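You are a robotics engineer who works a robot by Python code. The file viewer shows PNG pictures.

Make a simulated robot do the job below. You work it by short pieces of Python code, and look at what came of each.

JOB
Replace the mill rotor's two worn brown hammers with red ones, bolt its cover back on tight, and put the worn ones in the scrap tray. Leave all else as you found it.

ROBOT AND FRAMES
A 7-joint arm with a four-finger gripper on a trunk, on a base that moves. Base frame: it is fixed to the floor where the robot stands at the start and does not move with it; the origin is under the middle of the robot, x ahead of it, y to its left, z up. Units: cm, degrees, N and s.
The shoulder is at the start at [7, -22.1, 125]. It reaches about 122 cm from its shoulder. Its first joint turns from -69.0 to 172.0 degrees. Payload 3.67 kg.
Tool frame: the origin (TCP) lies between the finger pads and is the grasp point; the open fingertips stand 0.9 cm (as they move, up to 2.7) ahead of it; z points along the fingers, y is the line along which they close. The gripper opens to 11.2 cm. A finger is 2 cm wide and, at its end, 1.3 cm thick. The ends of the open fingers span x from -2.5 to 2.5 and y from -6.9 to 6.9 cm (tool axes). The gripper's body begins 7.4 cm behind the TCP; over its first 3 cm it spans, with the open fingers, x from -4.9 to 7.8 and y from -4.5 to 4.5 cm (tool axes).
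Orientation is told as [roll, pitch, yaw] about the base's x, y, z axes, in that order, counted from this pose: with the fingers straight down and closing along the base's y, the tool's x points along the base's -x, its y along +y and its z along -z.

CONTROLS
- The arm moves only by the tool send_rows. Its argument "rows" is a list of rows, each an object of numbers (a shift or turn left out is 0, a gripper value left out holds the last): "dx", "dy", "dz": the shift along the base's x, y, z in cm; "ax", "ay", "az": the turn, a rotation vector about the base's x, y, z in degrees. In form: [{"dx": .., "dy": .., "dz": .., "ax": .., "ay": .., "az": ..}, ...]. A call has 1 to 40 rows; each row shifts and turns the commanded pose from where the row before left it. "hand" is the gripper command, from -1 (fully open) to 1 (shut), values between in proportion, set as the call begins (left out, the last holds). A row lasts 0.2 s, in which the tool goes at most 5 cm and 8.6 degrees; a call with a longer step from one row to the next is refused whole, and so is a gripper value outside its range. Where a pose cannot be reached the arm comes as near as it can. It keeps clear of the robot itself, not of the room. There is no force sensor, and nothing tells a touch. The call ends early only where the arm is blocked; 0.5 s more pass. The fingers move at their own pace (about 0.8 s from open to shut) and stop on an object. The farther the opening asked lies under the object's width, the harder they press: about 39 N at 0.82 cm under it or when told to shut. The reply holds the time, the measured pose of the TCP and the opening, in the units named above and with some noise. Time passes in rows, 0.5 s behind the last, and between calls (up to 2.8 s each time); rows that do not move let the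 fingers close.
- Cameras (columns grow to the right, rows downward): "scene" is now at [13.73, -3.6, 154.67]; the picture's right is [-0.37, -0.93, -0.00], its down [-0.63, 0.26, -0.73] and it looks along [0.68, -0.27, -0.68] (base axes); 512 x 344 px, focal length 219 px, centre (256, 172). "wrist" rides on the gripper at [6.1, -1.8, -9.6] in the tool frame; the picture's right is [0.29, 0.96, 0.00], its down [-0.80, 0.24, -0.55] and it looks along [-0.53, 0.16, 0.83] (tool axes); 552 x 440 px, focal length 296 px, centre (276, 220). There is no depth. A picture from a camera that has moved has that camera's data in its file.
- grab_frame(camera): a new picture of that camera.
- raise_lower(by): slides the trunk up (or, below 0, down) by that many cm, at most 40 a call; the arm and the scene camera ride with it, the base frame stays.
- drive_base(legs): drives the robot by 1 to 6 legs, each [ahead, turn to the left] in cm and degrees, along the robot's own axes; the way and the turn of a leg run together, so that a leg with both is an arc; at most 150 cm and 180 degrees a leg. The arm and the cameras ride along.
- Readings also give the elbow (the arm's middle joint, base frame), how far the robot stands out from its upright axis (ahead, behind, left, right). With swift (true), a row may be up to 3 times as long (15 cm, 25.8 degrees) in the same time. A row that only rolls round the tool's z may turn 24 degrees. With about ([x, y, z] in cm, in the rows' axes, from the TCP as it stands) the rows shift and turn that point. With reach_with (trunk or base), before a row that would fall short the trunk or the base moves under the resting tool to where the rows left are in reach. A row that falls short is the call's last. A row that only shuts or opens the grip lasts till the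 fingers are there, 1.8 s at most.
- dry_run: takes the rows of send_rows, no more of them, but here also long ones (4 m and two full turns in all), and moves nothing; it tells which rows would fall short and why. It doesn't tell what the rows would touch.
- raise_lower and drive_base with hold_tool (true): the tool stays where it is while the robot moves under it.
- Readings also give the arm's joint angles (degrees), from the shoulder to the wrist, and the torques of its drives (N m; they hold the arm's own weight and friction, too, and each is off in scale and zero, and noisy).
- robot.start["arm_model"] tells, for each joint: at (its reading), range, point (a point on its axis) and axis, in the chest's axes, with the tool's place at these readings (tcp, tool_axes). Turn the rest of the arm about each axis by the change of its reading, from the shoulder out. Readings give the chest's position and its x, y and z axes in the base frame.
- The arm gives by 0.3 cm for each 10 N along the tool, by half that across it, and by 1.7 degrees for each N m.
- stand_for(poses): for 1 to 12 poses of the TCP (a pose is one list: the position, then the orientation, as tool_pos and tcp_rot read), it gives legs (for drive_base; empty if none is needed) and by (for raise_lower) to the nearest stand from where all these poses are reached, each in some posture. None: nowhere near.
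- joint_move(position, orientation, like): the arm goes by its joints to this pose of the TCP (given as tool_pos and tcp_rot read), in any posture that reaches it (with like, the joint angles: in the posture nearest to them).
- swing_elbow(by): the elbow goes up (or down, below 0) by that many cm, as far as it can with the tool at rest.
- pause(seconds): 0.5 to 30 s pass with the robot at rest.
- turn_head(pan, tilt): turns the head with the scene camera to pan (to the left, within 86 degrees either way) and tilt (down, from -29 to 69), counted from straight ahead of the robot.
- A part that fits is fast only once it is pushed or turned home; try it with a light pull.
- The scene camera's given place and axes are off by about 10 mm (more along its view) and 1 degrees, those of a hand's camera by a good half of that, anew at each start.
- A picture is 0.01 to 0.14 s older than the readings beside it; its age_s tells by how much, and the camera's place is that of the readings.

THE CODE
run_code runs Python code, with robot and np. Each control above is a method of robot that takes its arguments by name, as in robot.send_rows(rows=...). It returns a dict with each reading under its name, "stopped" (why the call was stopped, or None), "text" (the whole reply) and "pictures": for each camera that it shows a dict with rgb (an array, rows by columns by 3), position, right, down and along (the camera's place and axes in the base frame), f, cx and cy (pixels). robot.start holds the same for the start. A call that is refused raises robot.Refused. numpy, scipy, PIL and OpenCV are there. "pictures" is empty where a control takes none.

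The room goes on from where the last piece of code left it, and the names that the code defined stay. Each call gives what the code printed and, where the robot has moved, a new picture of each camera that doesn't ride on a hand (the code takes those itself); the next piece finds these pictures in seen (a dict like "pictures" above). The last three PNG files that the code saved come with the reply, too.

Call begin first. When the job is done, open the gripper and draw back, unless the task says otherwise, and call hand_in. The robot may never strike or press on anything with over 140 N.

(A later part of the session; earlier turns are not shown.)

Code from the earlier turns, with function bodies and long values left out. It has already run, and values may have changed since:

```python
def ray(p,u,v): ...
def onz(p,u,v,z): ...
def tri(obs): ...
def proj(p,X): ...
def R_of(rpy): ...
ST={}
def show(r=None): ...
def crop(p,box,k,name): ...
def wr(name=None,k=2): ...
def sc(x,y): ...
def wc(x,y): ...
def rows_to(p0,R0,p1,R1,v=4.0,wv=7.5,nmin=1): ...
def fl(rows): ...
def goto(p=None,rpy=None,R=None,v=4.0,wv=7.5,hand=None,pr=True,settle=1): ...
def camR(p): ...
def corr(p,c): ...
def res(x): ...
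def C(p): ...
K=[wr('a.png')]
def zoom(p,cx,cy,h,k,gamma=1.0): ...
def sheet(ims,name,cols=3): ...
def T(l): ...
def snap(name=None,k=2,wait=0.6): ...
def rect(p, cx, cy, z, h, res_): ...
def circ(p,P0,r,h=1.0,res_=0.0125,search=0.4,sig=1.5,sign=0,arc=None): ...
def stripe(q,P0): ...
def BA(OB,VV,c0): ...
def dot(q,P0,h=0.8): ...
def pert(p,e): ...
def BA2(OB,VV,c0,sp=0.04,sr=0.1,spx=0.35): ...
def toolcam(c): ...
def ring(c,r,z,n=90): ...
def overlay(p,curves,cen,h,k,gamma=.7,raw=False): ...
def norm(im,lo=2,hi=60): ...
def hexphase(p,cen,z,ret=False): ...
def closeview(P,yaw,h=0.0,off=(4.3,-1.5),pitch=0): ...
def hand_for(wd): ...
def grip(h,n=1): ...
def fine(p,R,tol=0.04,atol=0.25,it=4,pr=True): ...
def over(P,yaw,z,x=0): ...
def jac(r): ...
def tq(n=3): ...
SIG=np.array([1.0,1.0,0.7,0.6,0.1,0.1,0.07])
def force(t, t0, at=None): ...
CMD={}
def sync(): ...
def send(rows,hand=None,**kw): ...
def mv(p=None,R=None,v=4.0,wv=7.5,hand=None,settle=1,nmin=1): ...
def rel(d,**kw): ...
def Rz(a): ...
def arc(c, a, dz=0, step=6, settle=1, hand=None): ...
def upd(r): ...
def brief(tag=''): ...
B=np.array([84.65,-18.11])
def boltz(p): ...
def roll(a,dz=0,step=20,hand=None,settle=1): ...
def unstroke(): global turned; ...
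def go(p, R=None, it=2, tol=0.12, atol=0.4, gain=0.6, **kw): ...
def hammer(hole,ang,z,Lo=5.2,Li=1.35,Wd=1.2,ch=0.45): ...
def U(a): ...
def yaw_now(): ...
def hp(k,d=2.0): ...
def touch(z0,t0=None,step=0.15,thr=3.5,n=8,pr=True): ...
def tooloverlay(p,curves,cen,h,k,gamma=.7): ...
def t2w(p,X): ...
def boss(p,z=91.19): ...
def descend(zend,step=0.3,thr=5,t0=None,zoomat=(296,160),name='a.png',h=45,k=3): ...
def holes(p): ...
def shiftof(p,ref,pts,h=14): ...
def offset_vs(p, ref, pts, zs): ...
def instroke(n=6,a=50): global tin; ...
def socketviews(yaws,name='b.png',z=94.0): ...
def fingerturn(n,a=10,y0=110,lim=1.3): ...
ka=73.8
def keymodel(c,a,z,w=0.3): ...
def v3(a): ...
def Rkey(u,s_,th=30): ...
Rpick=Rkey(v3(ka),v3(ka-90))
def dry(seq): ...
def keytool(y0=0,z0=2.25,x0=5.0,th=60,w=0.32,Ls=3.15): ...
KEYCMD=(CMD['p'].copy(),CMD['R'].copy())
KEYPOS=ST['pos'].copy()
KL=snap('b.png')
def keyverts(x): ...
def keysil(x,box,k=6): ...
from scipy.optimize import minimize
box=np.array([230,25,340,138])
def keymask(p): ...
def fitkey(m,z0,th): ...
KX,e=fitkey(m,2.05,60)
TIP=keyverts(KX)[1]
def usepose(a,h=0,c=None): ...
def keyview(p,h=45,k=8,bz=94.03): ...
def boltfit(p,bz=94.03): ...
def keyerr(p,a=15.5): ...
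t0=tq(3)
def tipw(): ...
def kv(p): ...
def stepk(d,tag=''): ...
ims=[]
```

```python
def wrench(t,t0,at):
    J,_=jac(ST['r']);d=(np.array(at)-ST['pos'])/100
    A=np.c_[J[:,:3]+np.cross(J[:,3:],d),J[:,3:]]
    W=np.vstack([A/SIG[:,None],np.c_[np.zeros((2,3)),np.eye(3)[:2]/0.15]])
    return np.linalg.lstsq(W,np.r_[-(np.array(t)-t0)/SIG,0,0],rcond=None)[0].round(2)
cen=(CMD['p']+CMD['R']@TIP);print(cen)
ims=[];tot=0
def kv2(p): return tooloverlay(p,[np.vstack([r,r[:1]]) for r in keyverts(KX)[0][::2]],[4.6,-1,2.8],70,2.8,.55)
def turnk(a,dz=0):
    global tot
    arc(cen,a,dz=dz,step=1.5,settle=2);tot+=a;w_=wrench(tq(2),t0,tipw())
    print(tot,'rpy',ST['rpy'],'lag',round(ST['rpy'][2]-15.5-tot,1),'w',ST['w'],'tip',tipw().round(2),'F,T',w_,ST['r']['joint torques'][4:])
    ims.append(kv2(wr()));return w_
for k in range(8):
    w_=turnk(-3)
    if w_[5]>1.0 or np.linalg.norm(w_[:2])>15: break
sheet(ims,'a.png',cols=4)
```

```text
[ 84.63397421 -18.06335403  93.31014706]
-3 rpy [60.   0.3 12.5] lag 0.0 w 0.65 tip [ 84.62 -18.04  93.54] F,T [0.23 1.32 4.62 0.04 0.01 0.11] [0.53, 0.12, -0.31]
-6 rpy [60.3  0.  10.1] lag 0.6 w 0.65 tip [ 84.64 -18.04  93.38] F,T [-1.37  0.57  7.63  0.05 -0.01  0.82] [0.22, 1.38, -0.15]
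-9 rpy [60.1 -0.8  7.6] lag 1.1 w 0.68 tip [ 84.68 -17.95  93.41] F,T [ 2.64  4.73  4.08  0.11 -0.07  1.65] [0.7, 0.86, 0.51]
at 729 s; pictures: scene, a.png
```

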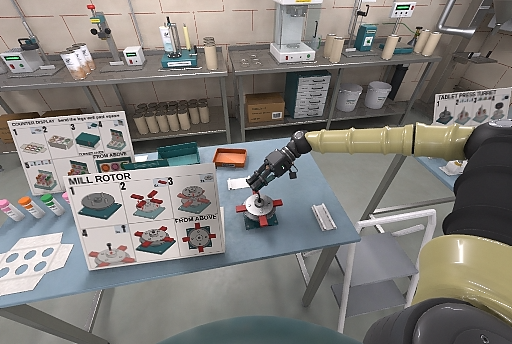

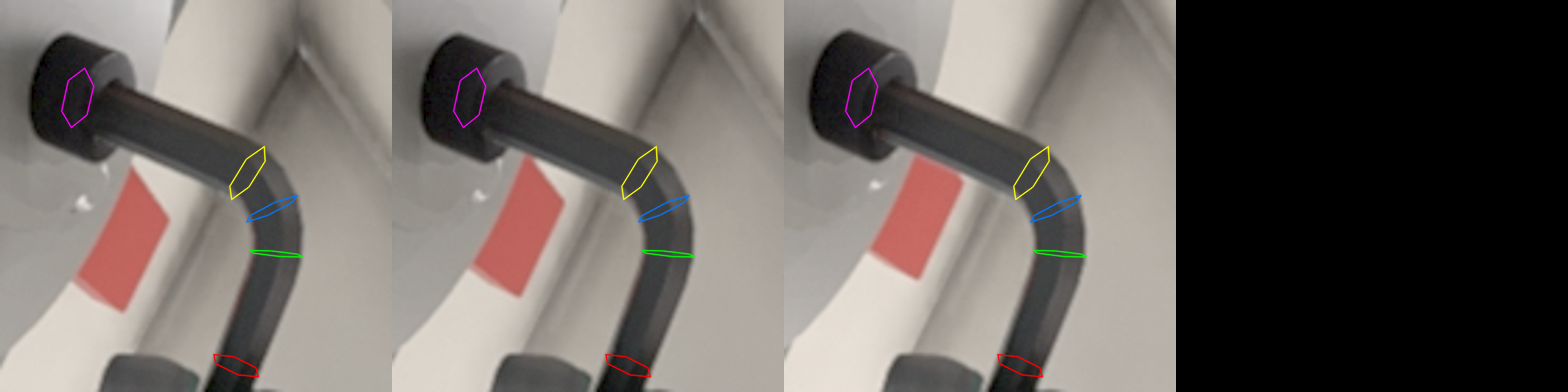

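```python
ims=[]
for k in range(4):
    w_=turnk(-1.5)
    if w_[5]>2.3 or np.linalg.norm(w_[:2])>20 or ST['w']>0.8: break
sheet(ims,'a.png',cols=4)
```

```text
-10.5 rpy [60.2 -1.1  5.9] lag 0.9 w 0.68 tip [ 84.69 -17.84  93.46] F,T [ 3.73  3.93  3.75 -0.01 -0.07  1.55] [0.89, 0.06, 0.6]
-12.0 rpy [60.3 -1.4  4.8] lag 1.3 w 0.68 tip [ 84.7  -17.68  93.34] F,T [ 3.86  5.61  5.86  0.02 -0.12  1.85] [0.45, 0.58, 0.61]
-13.5 rpy [60.2 -1.4  3.2] lag 1.2 w 0.68 tip [ 84.74 -17.66  93.4 ] F,T [ 4.87  6.    4.55 -0.01 -0.13  1.97] [0.78, 0.44, 0.73]
-15.0 rpy [60.  -1.6  1.7] lag 1.2 w 0.68 tip [ 84.66 -17.65  93.37] F,T [ 5.45  4.75  6.07 -0.   -0.07  2.1 ] [0.61, 0.26, 0.79]
at 736 s; pictures: scene, a.png
```

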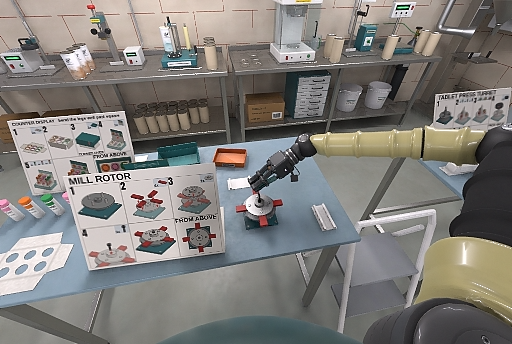

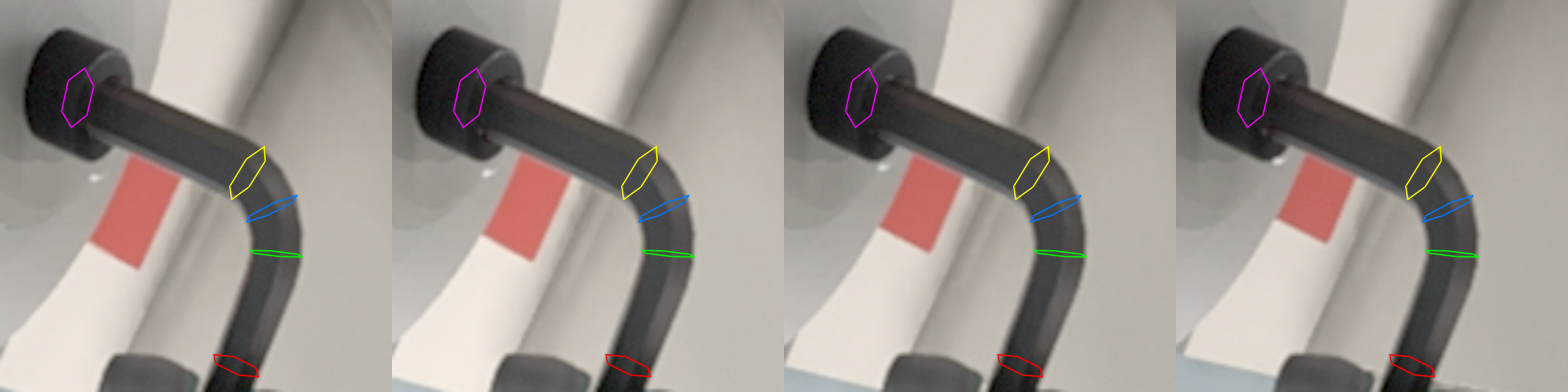

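```python
ims=[]
def wr_(tag):
    w_=wrench(tq(2),t0,np.array([*B,93.5]));print(tag,ST['rpy'],ST['w'],ST['pos'].round(2),CMD['p'].round(2),w_);ims.append(kv2(wr()));return w_
print(CMD['p'],ST['pos'])
cen2=cen+[0,0,0]
arc(cen,2.0,step=1,settle=2);rel([0.05,0.2,0.08],settle=2);w_=wr_('back')
for k in range(4):
    if abs(w_[5])<0.35 and np.linalg.norm(w_[:2])<2.5: break
    arc(np.array([*B,0]),float(np.clip(w_[5]*1.2,-1.5,1.5)),step=1,settle=1);rel([*np.clip(w_[:2]*0.02,-0.12,0.12),0],settle=2);w_=wr_('relax')
sheet(ims,'a.png',cols=4)
```

```text
[ 89.76282278 -19.78929604  97.60253659] [ 89.71 -19.31  97.78]
back [59.7 -0.6  2.9] 0.63 [ 89.86 -19.25  97.71] [ 89.87 -19.41  97.68] [-1.17 -0.55  2.59  0.05 -0.07  0.98]
relax [59.9 -0.2  4. ] 0.63 [ 89.84 -19.26  97.67] [ 89.87 -19.31  97.68] [-1.9   0.43  1.24 -0.   -0.03  0.78]
relax [59.7 -0.1  4.8] 0.63 [ 89.87 -19.21  97.65] [ 89.85 -19.22  97.68] [ 2.25 -2.23  4.35  0.04 -0.03  0.15]
relax [60.1  0.   4.6] 0.63 [ 89.88 -19.24  97.64] [ 89.9  -19.25  97.68] [ 0.81 -0.05  3.53  0.02  0.03  0.23]
at 745 s; pictures: scene, a.png
```

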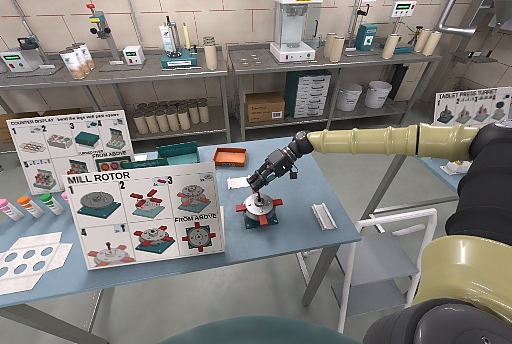

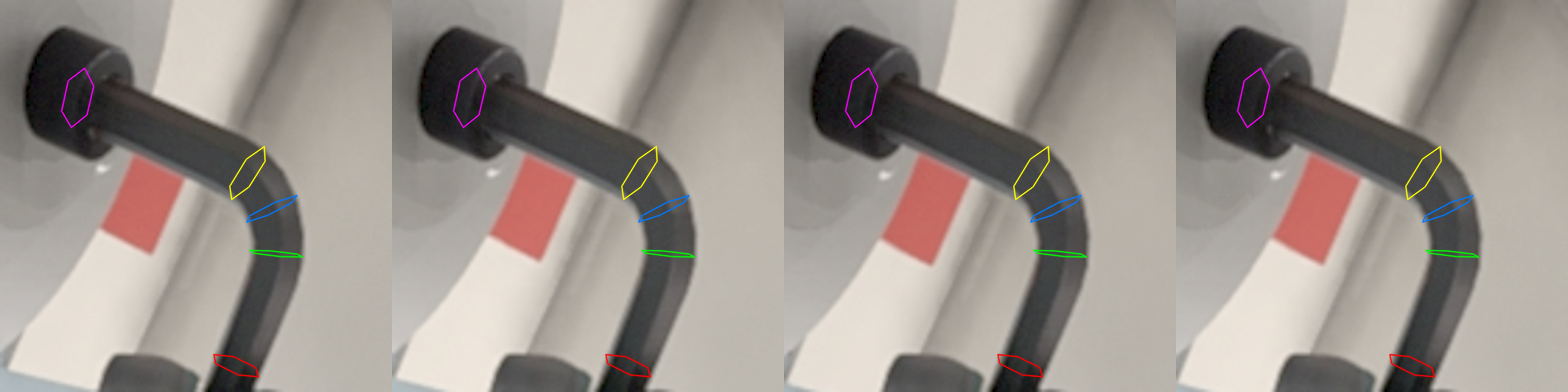

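```python
ims=[]
for k in range(5):
    rel([0,0,0.22],settle=2);w_=wr_('up')
    if w_[2]<-10: break
sheet(ims,'a.png',cols=4)
if w_[2]>-3:
    rel([0,0,2],v=1);rel([3,-3,7],v=2);brief();KL3=snap('b.png')
```

```text
up [60.  -0.1  4.5] 0.63 [ 89.93 -19.1   97.87] [ 89.9  -19.25  97.9 ] [ 0.12  0.15  0.94  0.05 -0.01  0.1 ]
up [59.9 -0.1  4.7] 0.63 [ 90.   -19.21  98.03] [ 89.9  -19.25  98.12] [ 0.28 -2.27  2.98  0.08 -0.03 -0.02]
up [59.9 -0.1  4.7] 0.63 [ 89.9  -19.19  98.25] [ 89.9  -19.25  98.34] [ 0.33 -2.07  2.11  0.02 -0.03  0.03]
up [59.9 -0.1  4.7] 0.63 [ 89.95 -19.08  98.44] [ 89.9  -19.25  98.56] [ 0.16 -1.95  2.21  0.03 -0.04  0.06]
up [59.8  0.   4.7] 0.63 [ 90.01 -19.16  98.67] [ 89.9  -19.25  98.78] [ 0.4  -1.52  2.34  0.03 -0.04  0.1 ]
 pos [ 92.99 -22.15 107.59] rot [59.8, 0.0, 4.7] w 0.63 cmd [ 92.9  -22.25 107.78] tq [30.41, -9.16, 18.2, -1.29, 1.71, 0.44, -0.24] q7 4.2
at 757 s; pictures: scene, a.png, b.png
```

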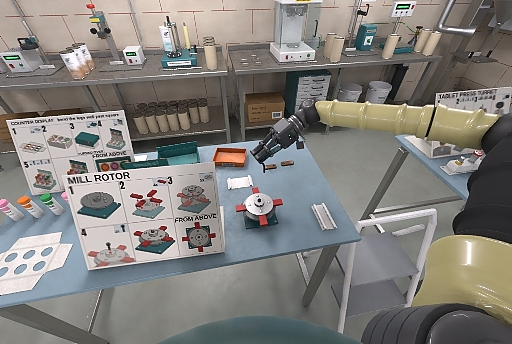

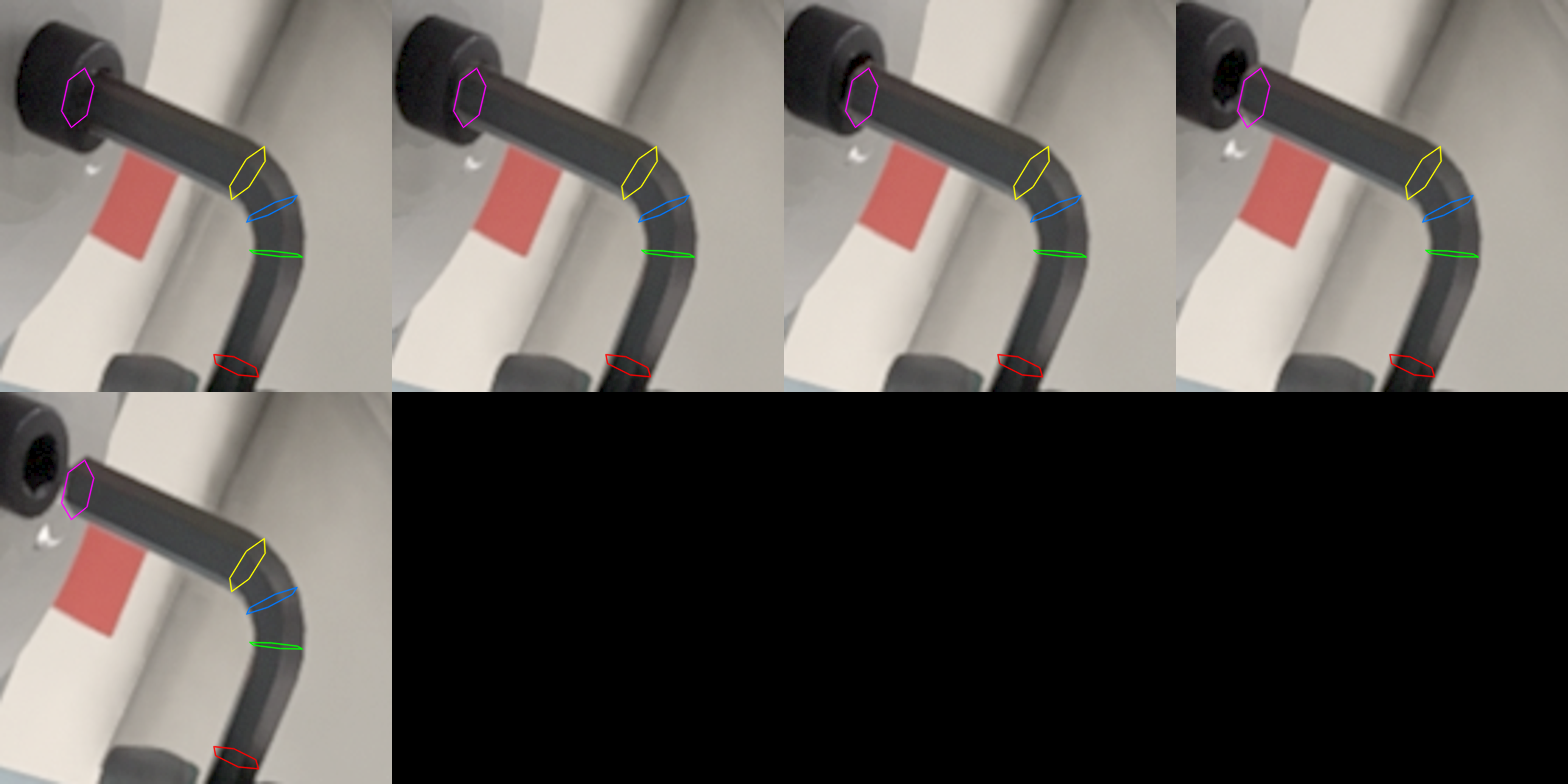

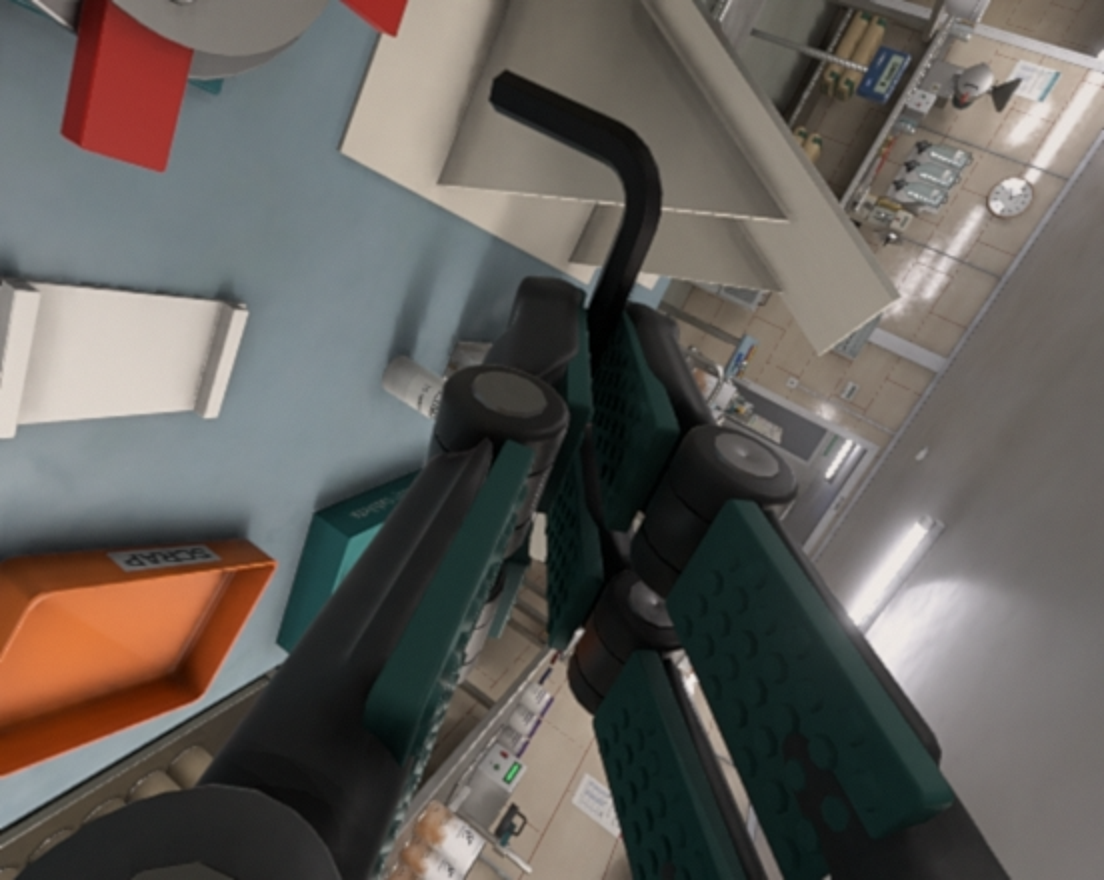

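```python
mv([100.8,-27,104],Rpick,wv=6,v=2);KL4=snap()
m=np.clip((0.88-keymask(KL4))/0.3,0,1)
for sl in (0,-2,-4,-6):
    z0=2.05+5.1*np.tan(np.radians(sl))
    f=lambda y:((keysil([y[0],y[1],z0,60,3.3,0.98,sl],box)-m)**2).sum()
    x0=np.array([5.1,0.05]);r=minimize(f,x0,method='Nelder-Mead',options=dict(xatol=0.003,fatol=0.01,initial_simplex=x0+np.vstack([np.zeros(2),np.eye(2)*0.1])));print(sl,r.x.round(2),round(r.fun,1))
sl=-3.5
ex=np.array([np.cos(np.radians(sl)),0,np.sin(np.radians(sl))]);M=np.c_[ex,[0,1,0],np.cross(ex,[0,1,0])]
Rput=KEYCMD[1]@M.T
mid=KEYPOS+Rpick@np.array([0,0,2.05]);pput=mid-Rput@np.array([0,0,2.05])
go(pput+[0,0,8],Rput,v=2.5,it=0);go(pput+[0,0,1.0],Rput,v=1.5);brief()
p=snap('b.png')
sheet([zoom(x,300,110,100,3.5) for x in (p,KL)],'a.png',cols=2)
```

```text
0 [5.15 0.1 ] 1410.2
-2 [5.13 0.08] 1390.7
-4 [5.11 0.07] 1408.5
-6 [5.09 0.04] 1465.1
 pos [100.81 -15.39  89.96] rot [-30.5, -3.0, 75.6] w 0.63 cmd [100.68 -15.57  90.02] tq [39.32, -6.23, 16.31, -1.66, -0.58, 0.13, -0.18] q7 9.7
at 768 s; pictures: scene, b.png, a.png
```

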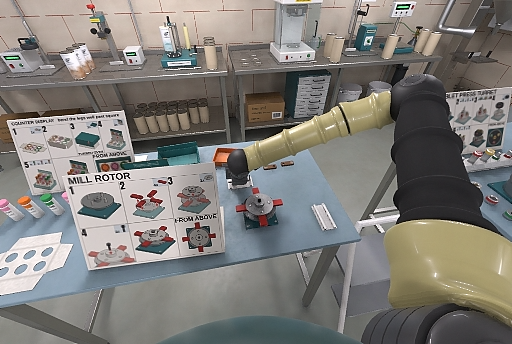

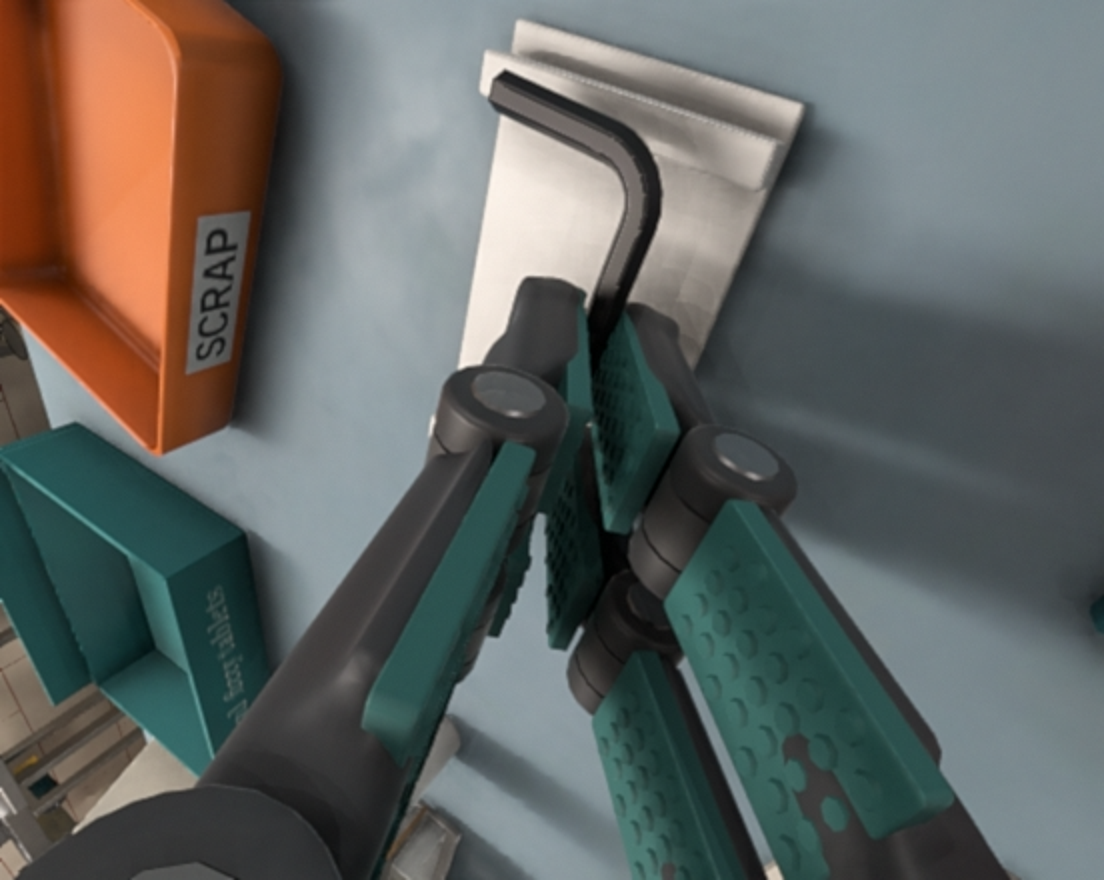

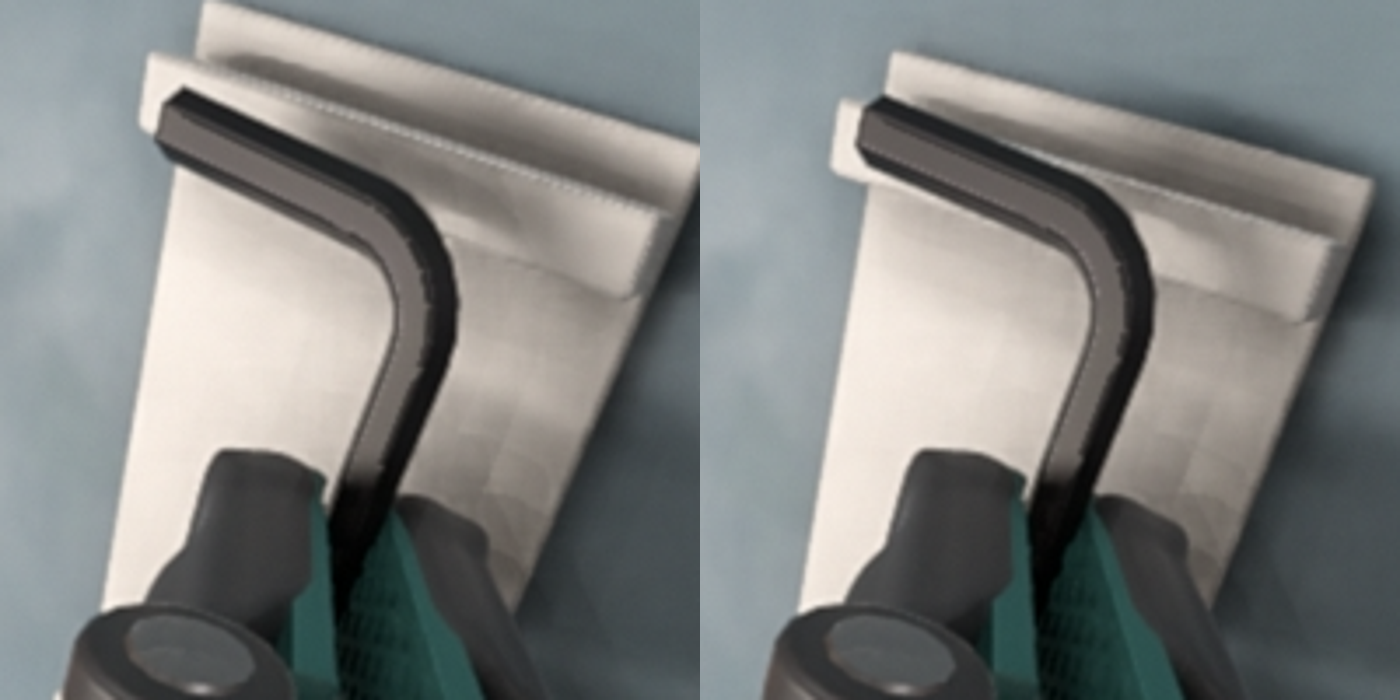

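```python
KX2=[5.12,0.08,2.05+5.1*np.tan(np.radians(-2.8)),60,3.3,0.98,-2.8]
tp=t2w(p,keyverts(KX2)[1]);cn=t2w(p,KX2[:3]);print(tp,cn,onz(C(p),*wc(517,19),85.9),onz(C(KL),*wc(511,50),85.9))
d=np.array([103.54,-21.53])-tp[:2];print(d)
rel([d[0],d[1],0],settle=2);t0=tq(2)
for k in range(9):
    rel([0,0,-0.25 if k<2 else -0.12],settle=2);f=force(tq(1),t0,ST['pos']+2.5*Rpick[:,2]);print(k,ST['pos'].round(2),f)
    if f[2]>2.5: break
snap('a.png',wait=0)
```

```text
[103.55699738 -21.46925857  88.16309499] [100.38530014 -20.55855771  88.13210129] [104.72086397 -22.78287333  85.9       ] [104.71892035 -22.65881866  85.9       ]
[-0.01699738 -0.06074143]
0 [100.8  -15.5   89.67] [ 0.1  0.5 -0.1]
1 [100.74 -15.54  89.41] [-0.   0.  -0.4]
2 [100.85 -15.51  89.29] [-0.5  0.1  0.5]
3 [100.9  -15.39  89.12] [-0.3  0.4  0.5]
4 [100.93 -15.55  88.95] [-0.5  0.1  0.5]
5 [100.91 -15.54  88.93] [ 1.1 -0.   3.6]
at 776 s; pictures: scene, a.png
```

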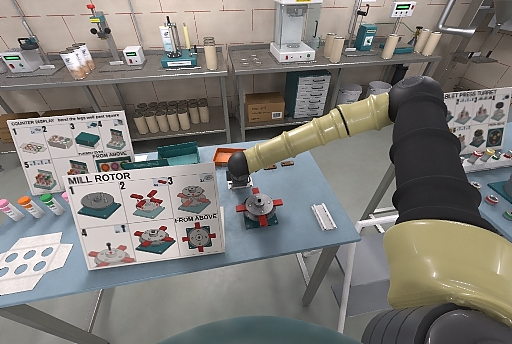

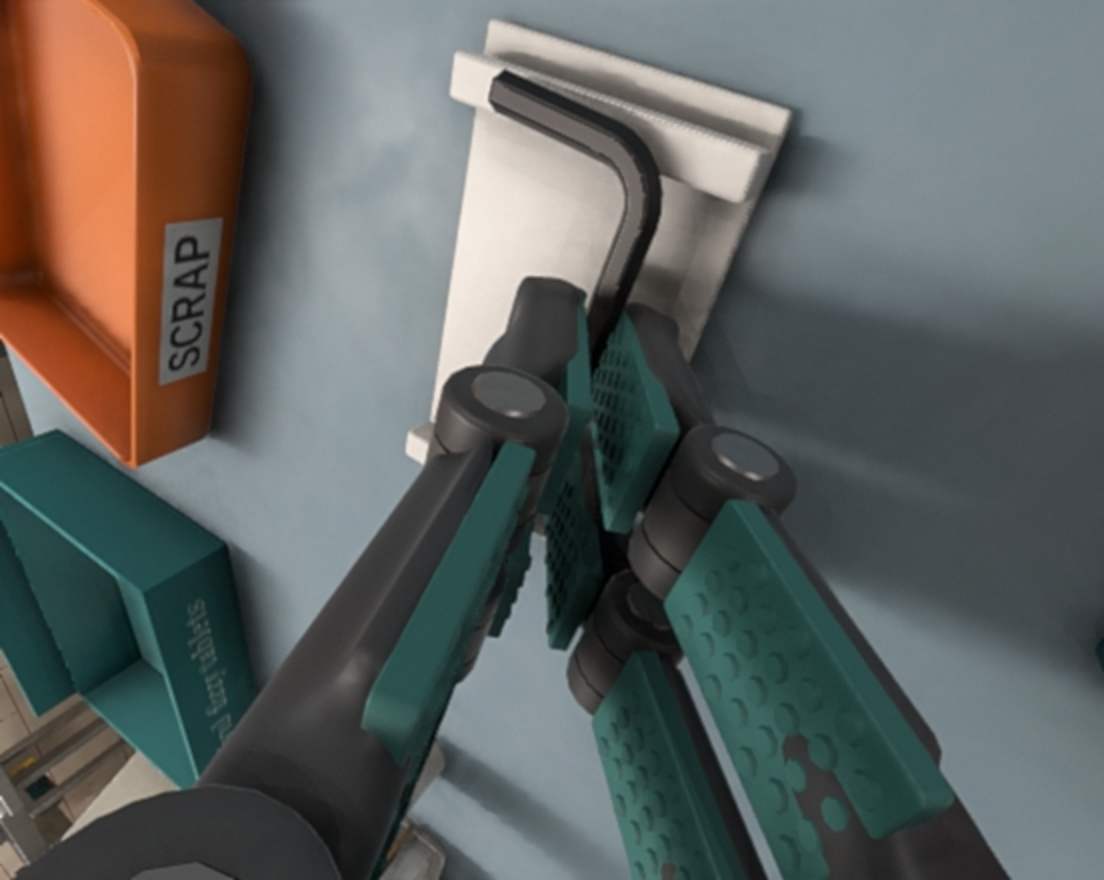

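```python
rel([*(-0.12*U(ka)),0.1],settle=2)
grip(hand_for(1.15),2);rel(-0.4*CMD['R'][:,2],settle=1);grip(hand_for(1.6),1);rel(-3*CMD['R'][:,2],v=0.7)
rel([0,0,5],v=2)
go([101,-19,98],R_of([0,0,75]),it=0,hand=-1);p=snap('b.png')
sheet([rect(C(x),102,-17,87.25,7,0.025)[0] for x in (p,K[1])],'a.png',cols=2)
```

```text
at 785 s; pictures: scene, b.png, a.png
```

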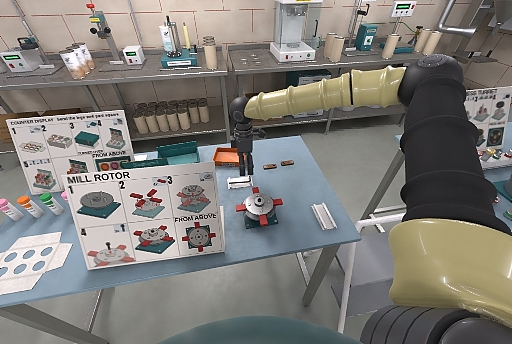

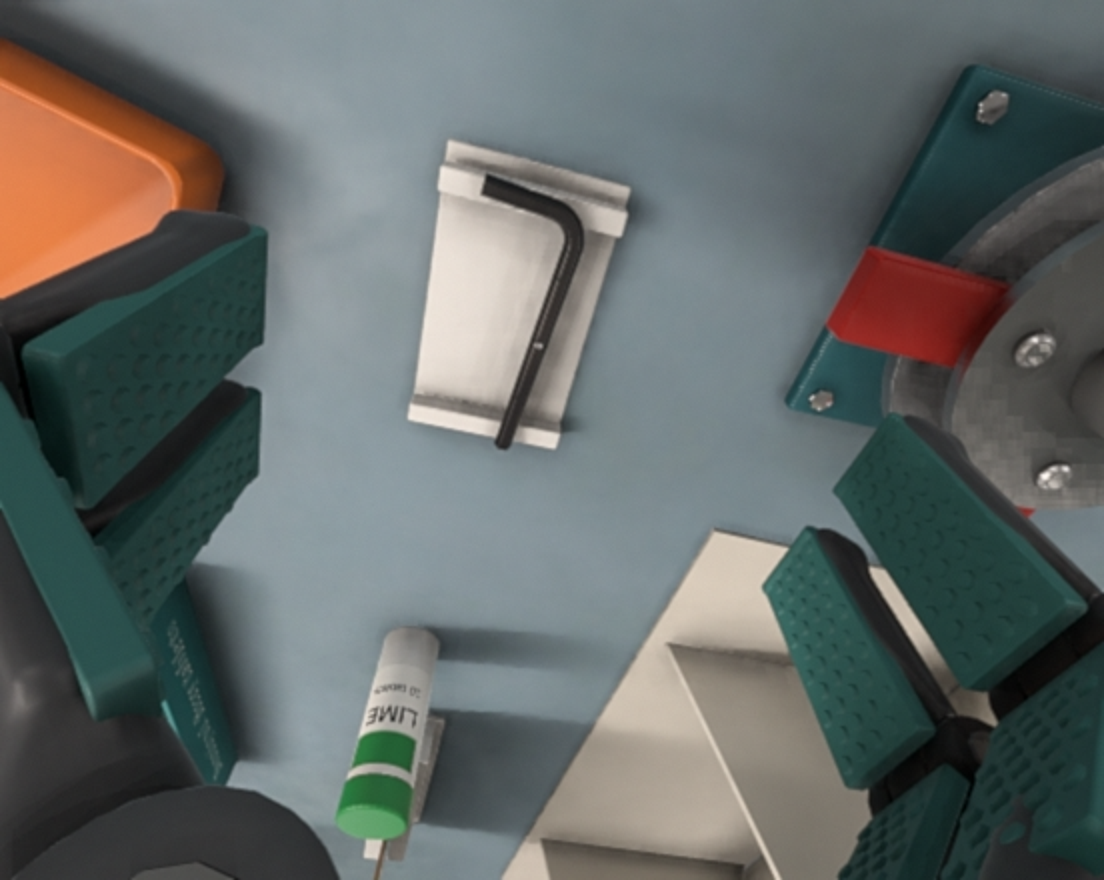

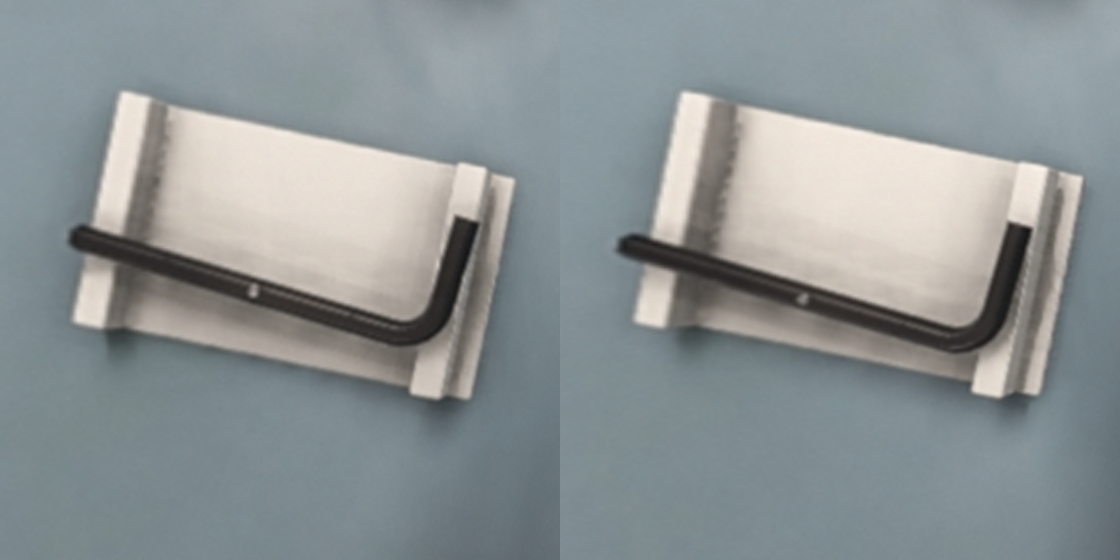

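```python
go([90,-21,103],it=0)
go([84.7,-20,101],R_of([0,0,65]),it=0)
H6=socketviews([65,30,-5],'a.png')
rel([0,0,8]);go([100,-30,104],R_of([0,0,78]),it=0)
go([108,-34,102],it=0);TW=[snap('b.png')]
go([118,-19,103],it=0);TW.append(snap('c.png'));brief();print(ST['r']['joint angles'],ST['r']['elbow'])
```

```text
15.5 0.417 [ 84.71 -18.1 ]
11.1 0.465 [ 84.69 -18.14]
9.1 0.304 [ 84.58 -18.08]
 pos [118.27 -18.84 103.14] rot [0.3, 0.1, 77.7] w 11.17 cmd [118. -19. 103.] tq [52.02, -5.96, 15.4, -6.08, 0.22, 0.18, -0.18] q7 -44.8
[103.7, 34.3, 65.4, 71.2, -73.6, -78.4, -44.8] [76.9, -41.55, 134.31]
at 803 s; pictures: scene, a.png, b.png, c.png
```

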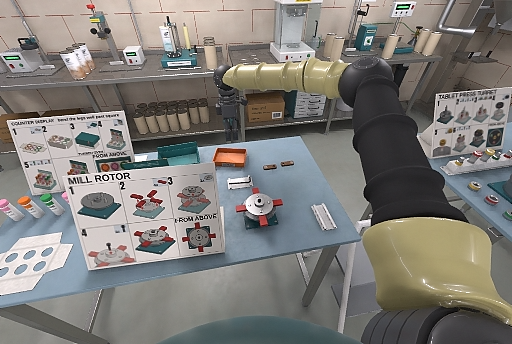

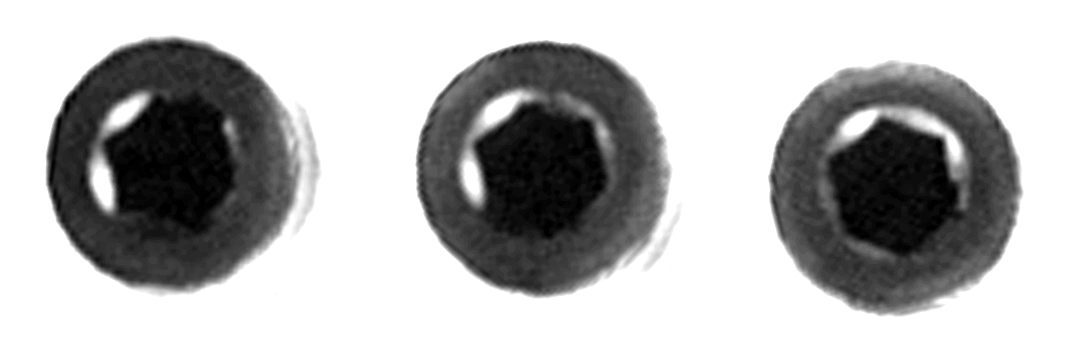

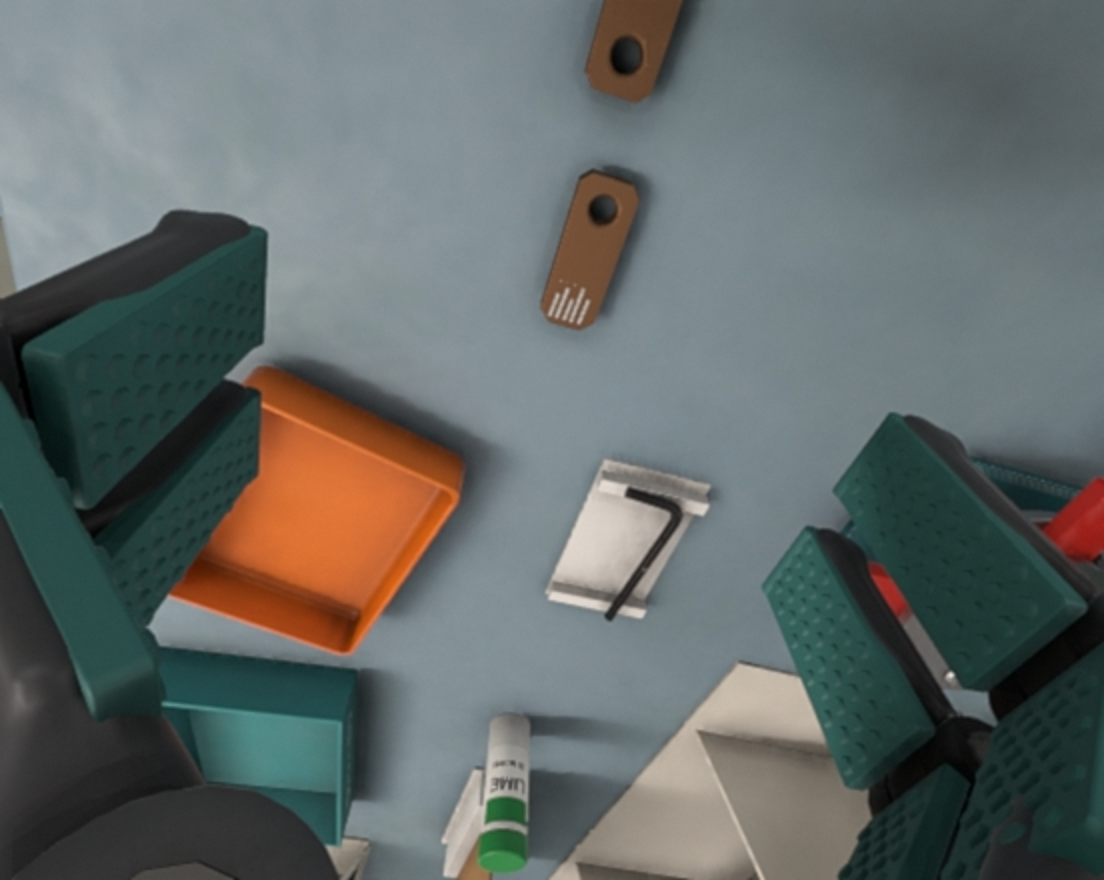

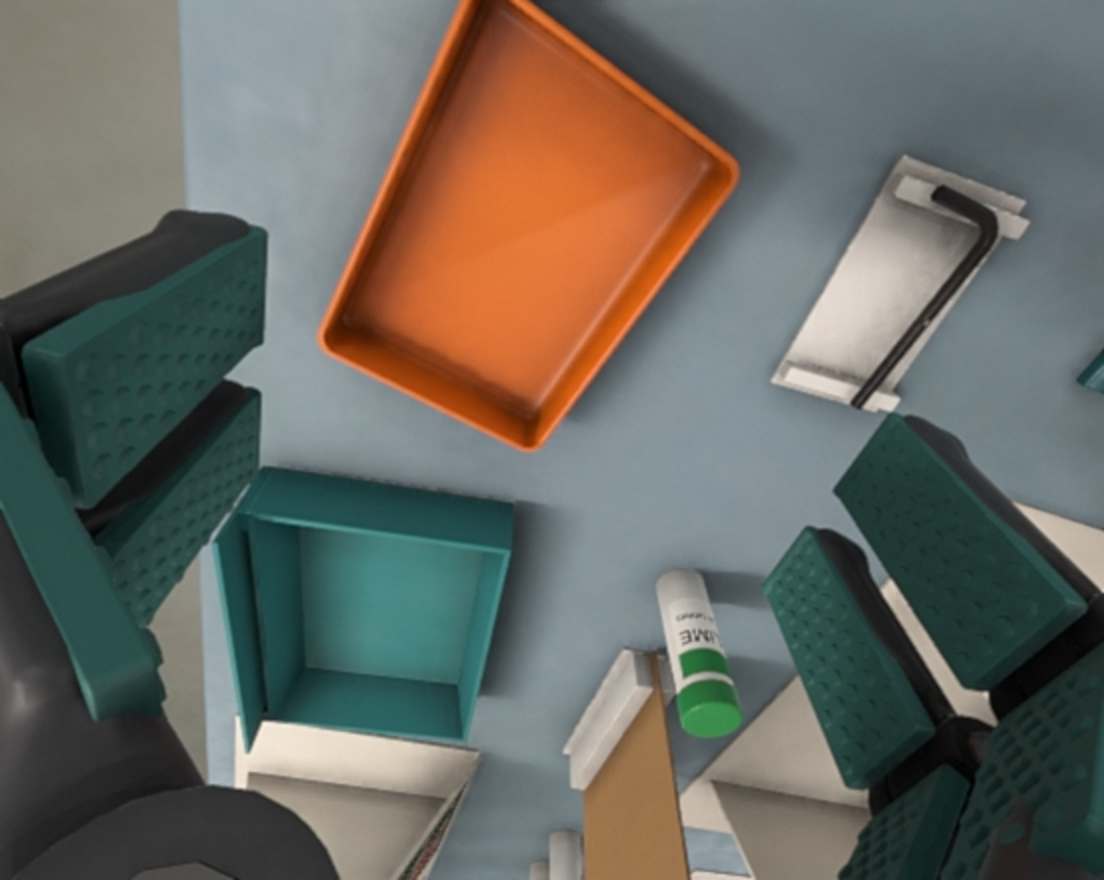

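```python
c1,e=T([(TW[0],(459,493)),(TW[1],(738,172))]);print(c1,e)
c2_,e=T([(TW[0],(348,652)),(TW[1],(531,450))]);print(c2_,e)
zr=(c1[2]+c2_[2])/2
c3_=onz(C(TW[1]),*wc(319,340),zr);print(c3_)
print('L1',np.linalg.norm(c2_-c1),'L2',np.linalg.norm(c3_-c2_),'ang',np.degrees(np.arctan2(*(c2_-c1)[1::-1])),np.degrees(np.arctan2(*(c3_-c2_)[1::-1])),'centre',(c1+c3_)/2)
h2=onz(C(TW[0]),*wc(603,210),86.55);e2=onz(C(TW[0]),*wc(566,328),86.55);h1=onz(C(TW[0]),*wc(626,55),86.55);print(h2,e2,h1,np.degrees(np.arctan2(*(e2-h2)[1::-1])))
```

```text
[111.84967442 -21.999061    88.6369187 ] [0.04 0.04]
[118.44986992  -9.00921006  88.55300653] [0.04 0.04]
[127.81844464 -13.97548041  88.59496261]
L1 14.570718900848453 L2 10.60357457974176 ang 63.06469323443574 -27.928009573568456 centre [119.83405953 -17.98727071  88.61594066]
[106.51870194 -35.00667653  86.55      ] [107.4443999  -29.97023762  86.55      ] [106.43884936 -40.09713999  86.55      ] 79.58527040230463
at 803 s; pictures: none, as the robot has not moved
```

```python
TRC=np.array([119.8,-18.0])
def scrap(P,slot,name):
    go([*P,100],R_of([0,0,78.6]),it=0,hand=hand_for(3.8))
    go([*P,90.3],v=2);t0=tq(1)
    rel([0,0,88.72-ST['pos'][2]],v=0.4,settle=2);print(ST['pos'].round(2),force(tq(1),t0))
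    grip(1,2);print('w',ST['w'])
    if not 2.2<ST['w']<2.6: return False
    rel([0,0,1.5],v=0.5);rel([0,0,8],v=2.5)
    T_=TRC+slot*U(63)
    go([*T_,98],R_of([0,0,153]),it=0,v=2.5);go([*T_,93],v=1.5,it=1);snap(name)
    go([*T_,90.2],v=1,it=0)
    ok=touch(89.2)
    print('touch',ok)
    if not ok: return False
    rel([0,0,0.1]);grip(hand_for(3.5),2);rel([0,0,2],v=0.7);rel([0,0,8],v=2.5);return True
print(scrap(np.array([106.92,-33.05]),2.6,'a.png'));snap('b.png')
```

```text
[106.87 -33.02  88.79] [-0.1  0.1  0.3]
w 2.41
89.13 [121.15 -15.54  89.25] [-0.3  0.2  3.8]
touch True
True
at 828 s; pictures: scene, a.png, b.png
```

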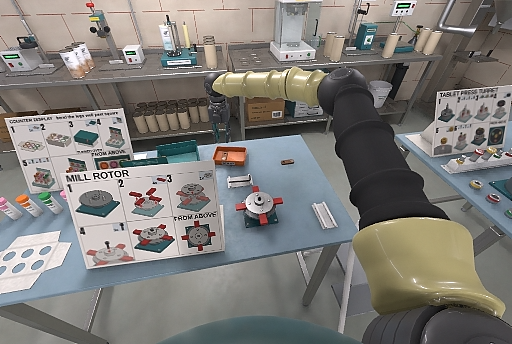

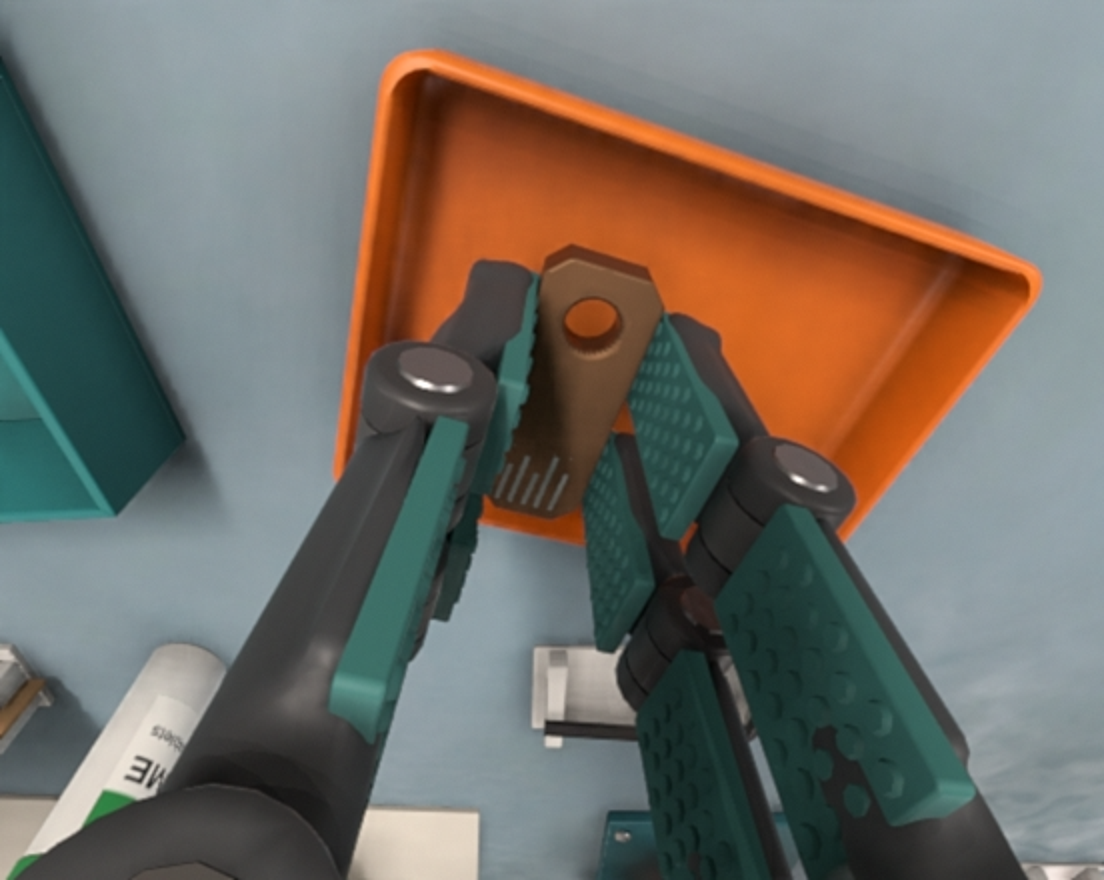

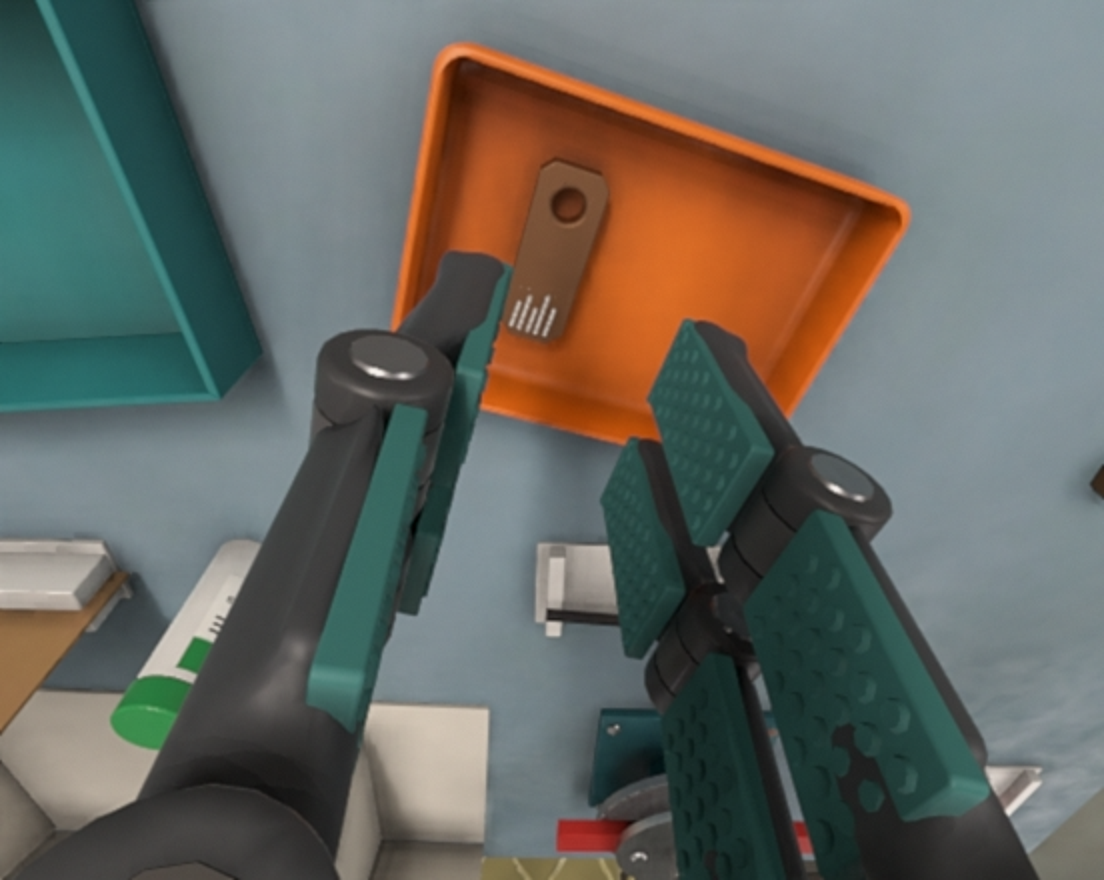

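```python
print(scrap(np.array([106.04,-42.06]),-2.6,'a.png'))
go([*TRC,102],it=0,hand=-1);snap('b.png')
```

```text
[105.96 -41.97  88.96] [-0.1  0.6 -1.1]
w 2.4
89.23 [118.9  -20.14  89.28] [-1.1  0.5  2.4]
89.08 [118.91 -20.16  89.27] [-1.6  1.3  4.1]
touch True
True
at 857 s; pictures: scene, a.png, b.png
```

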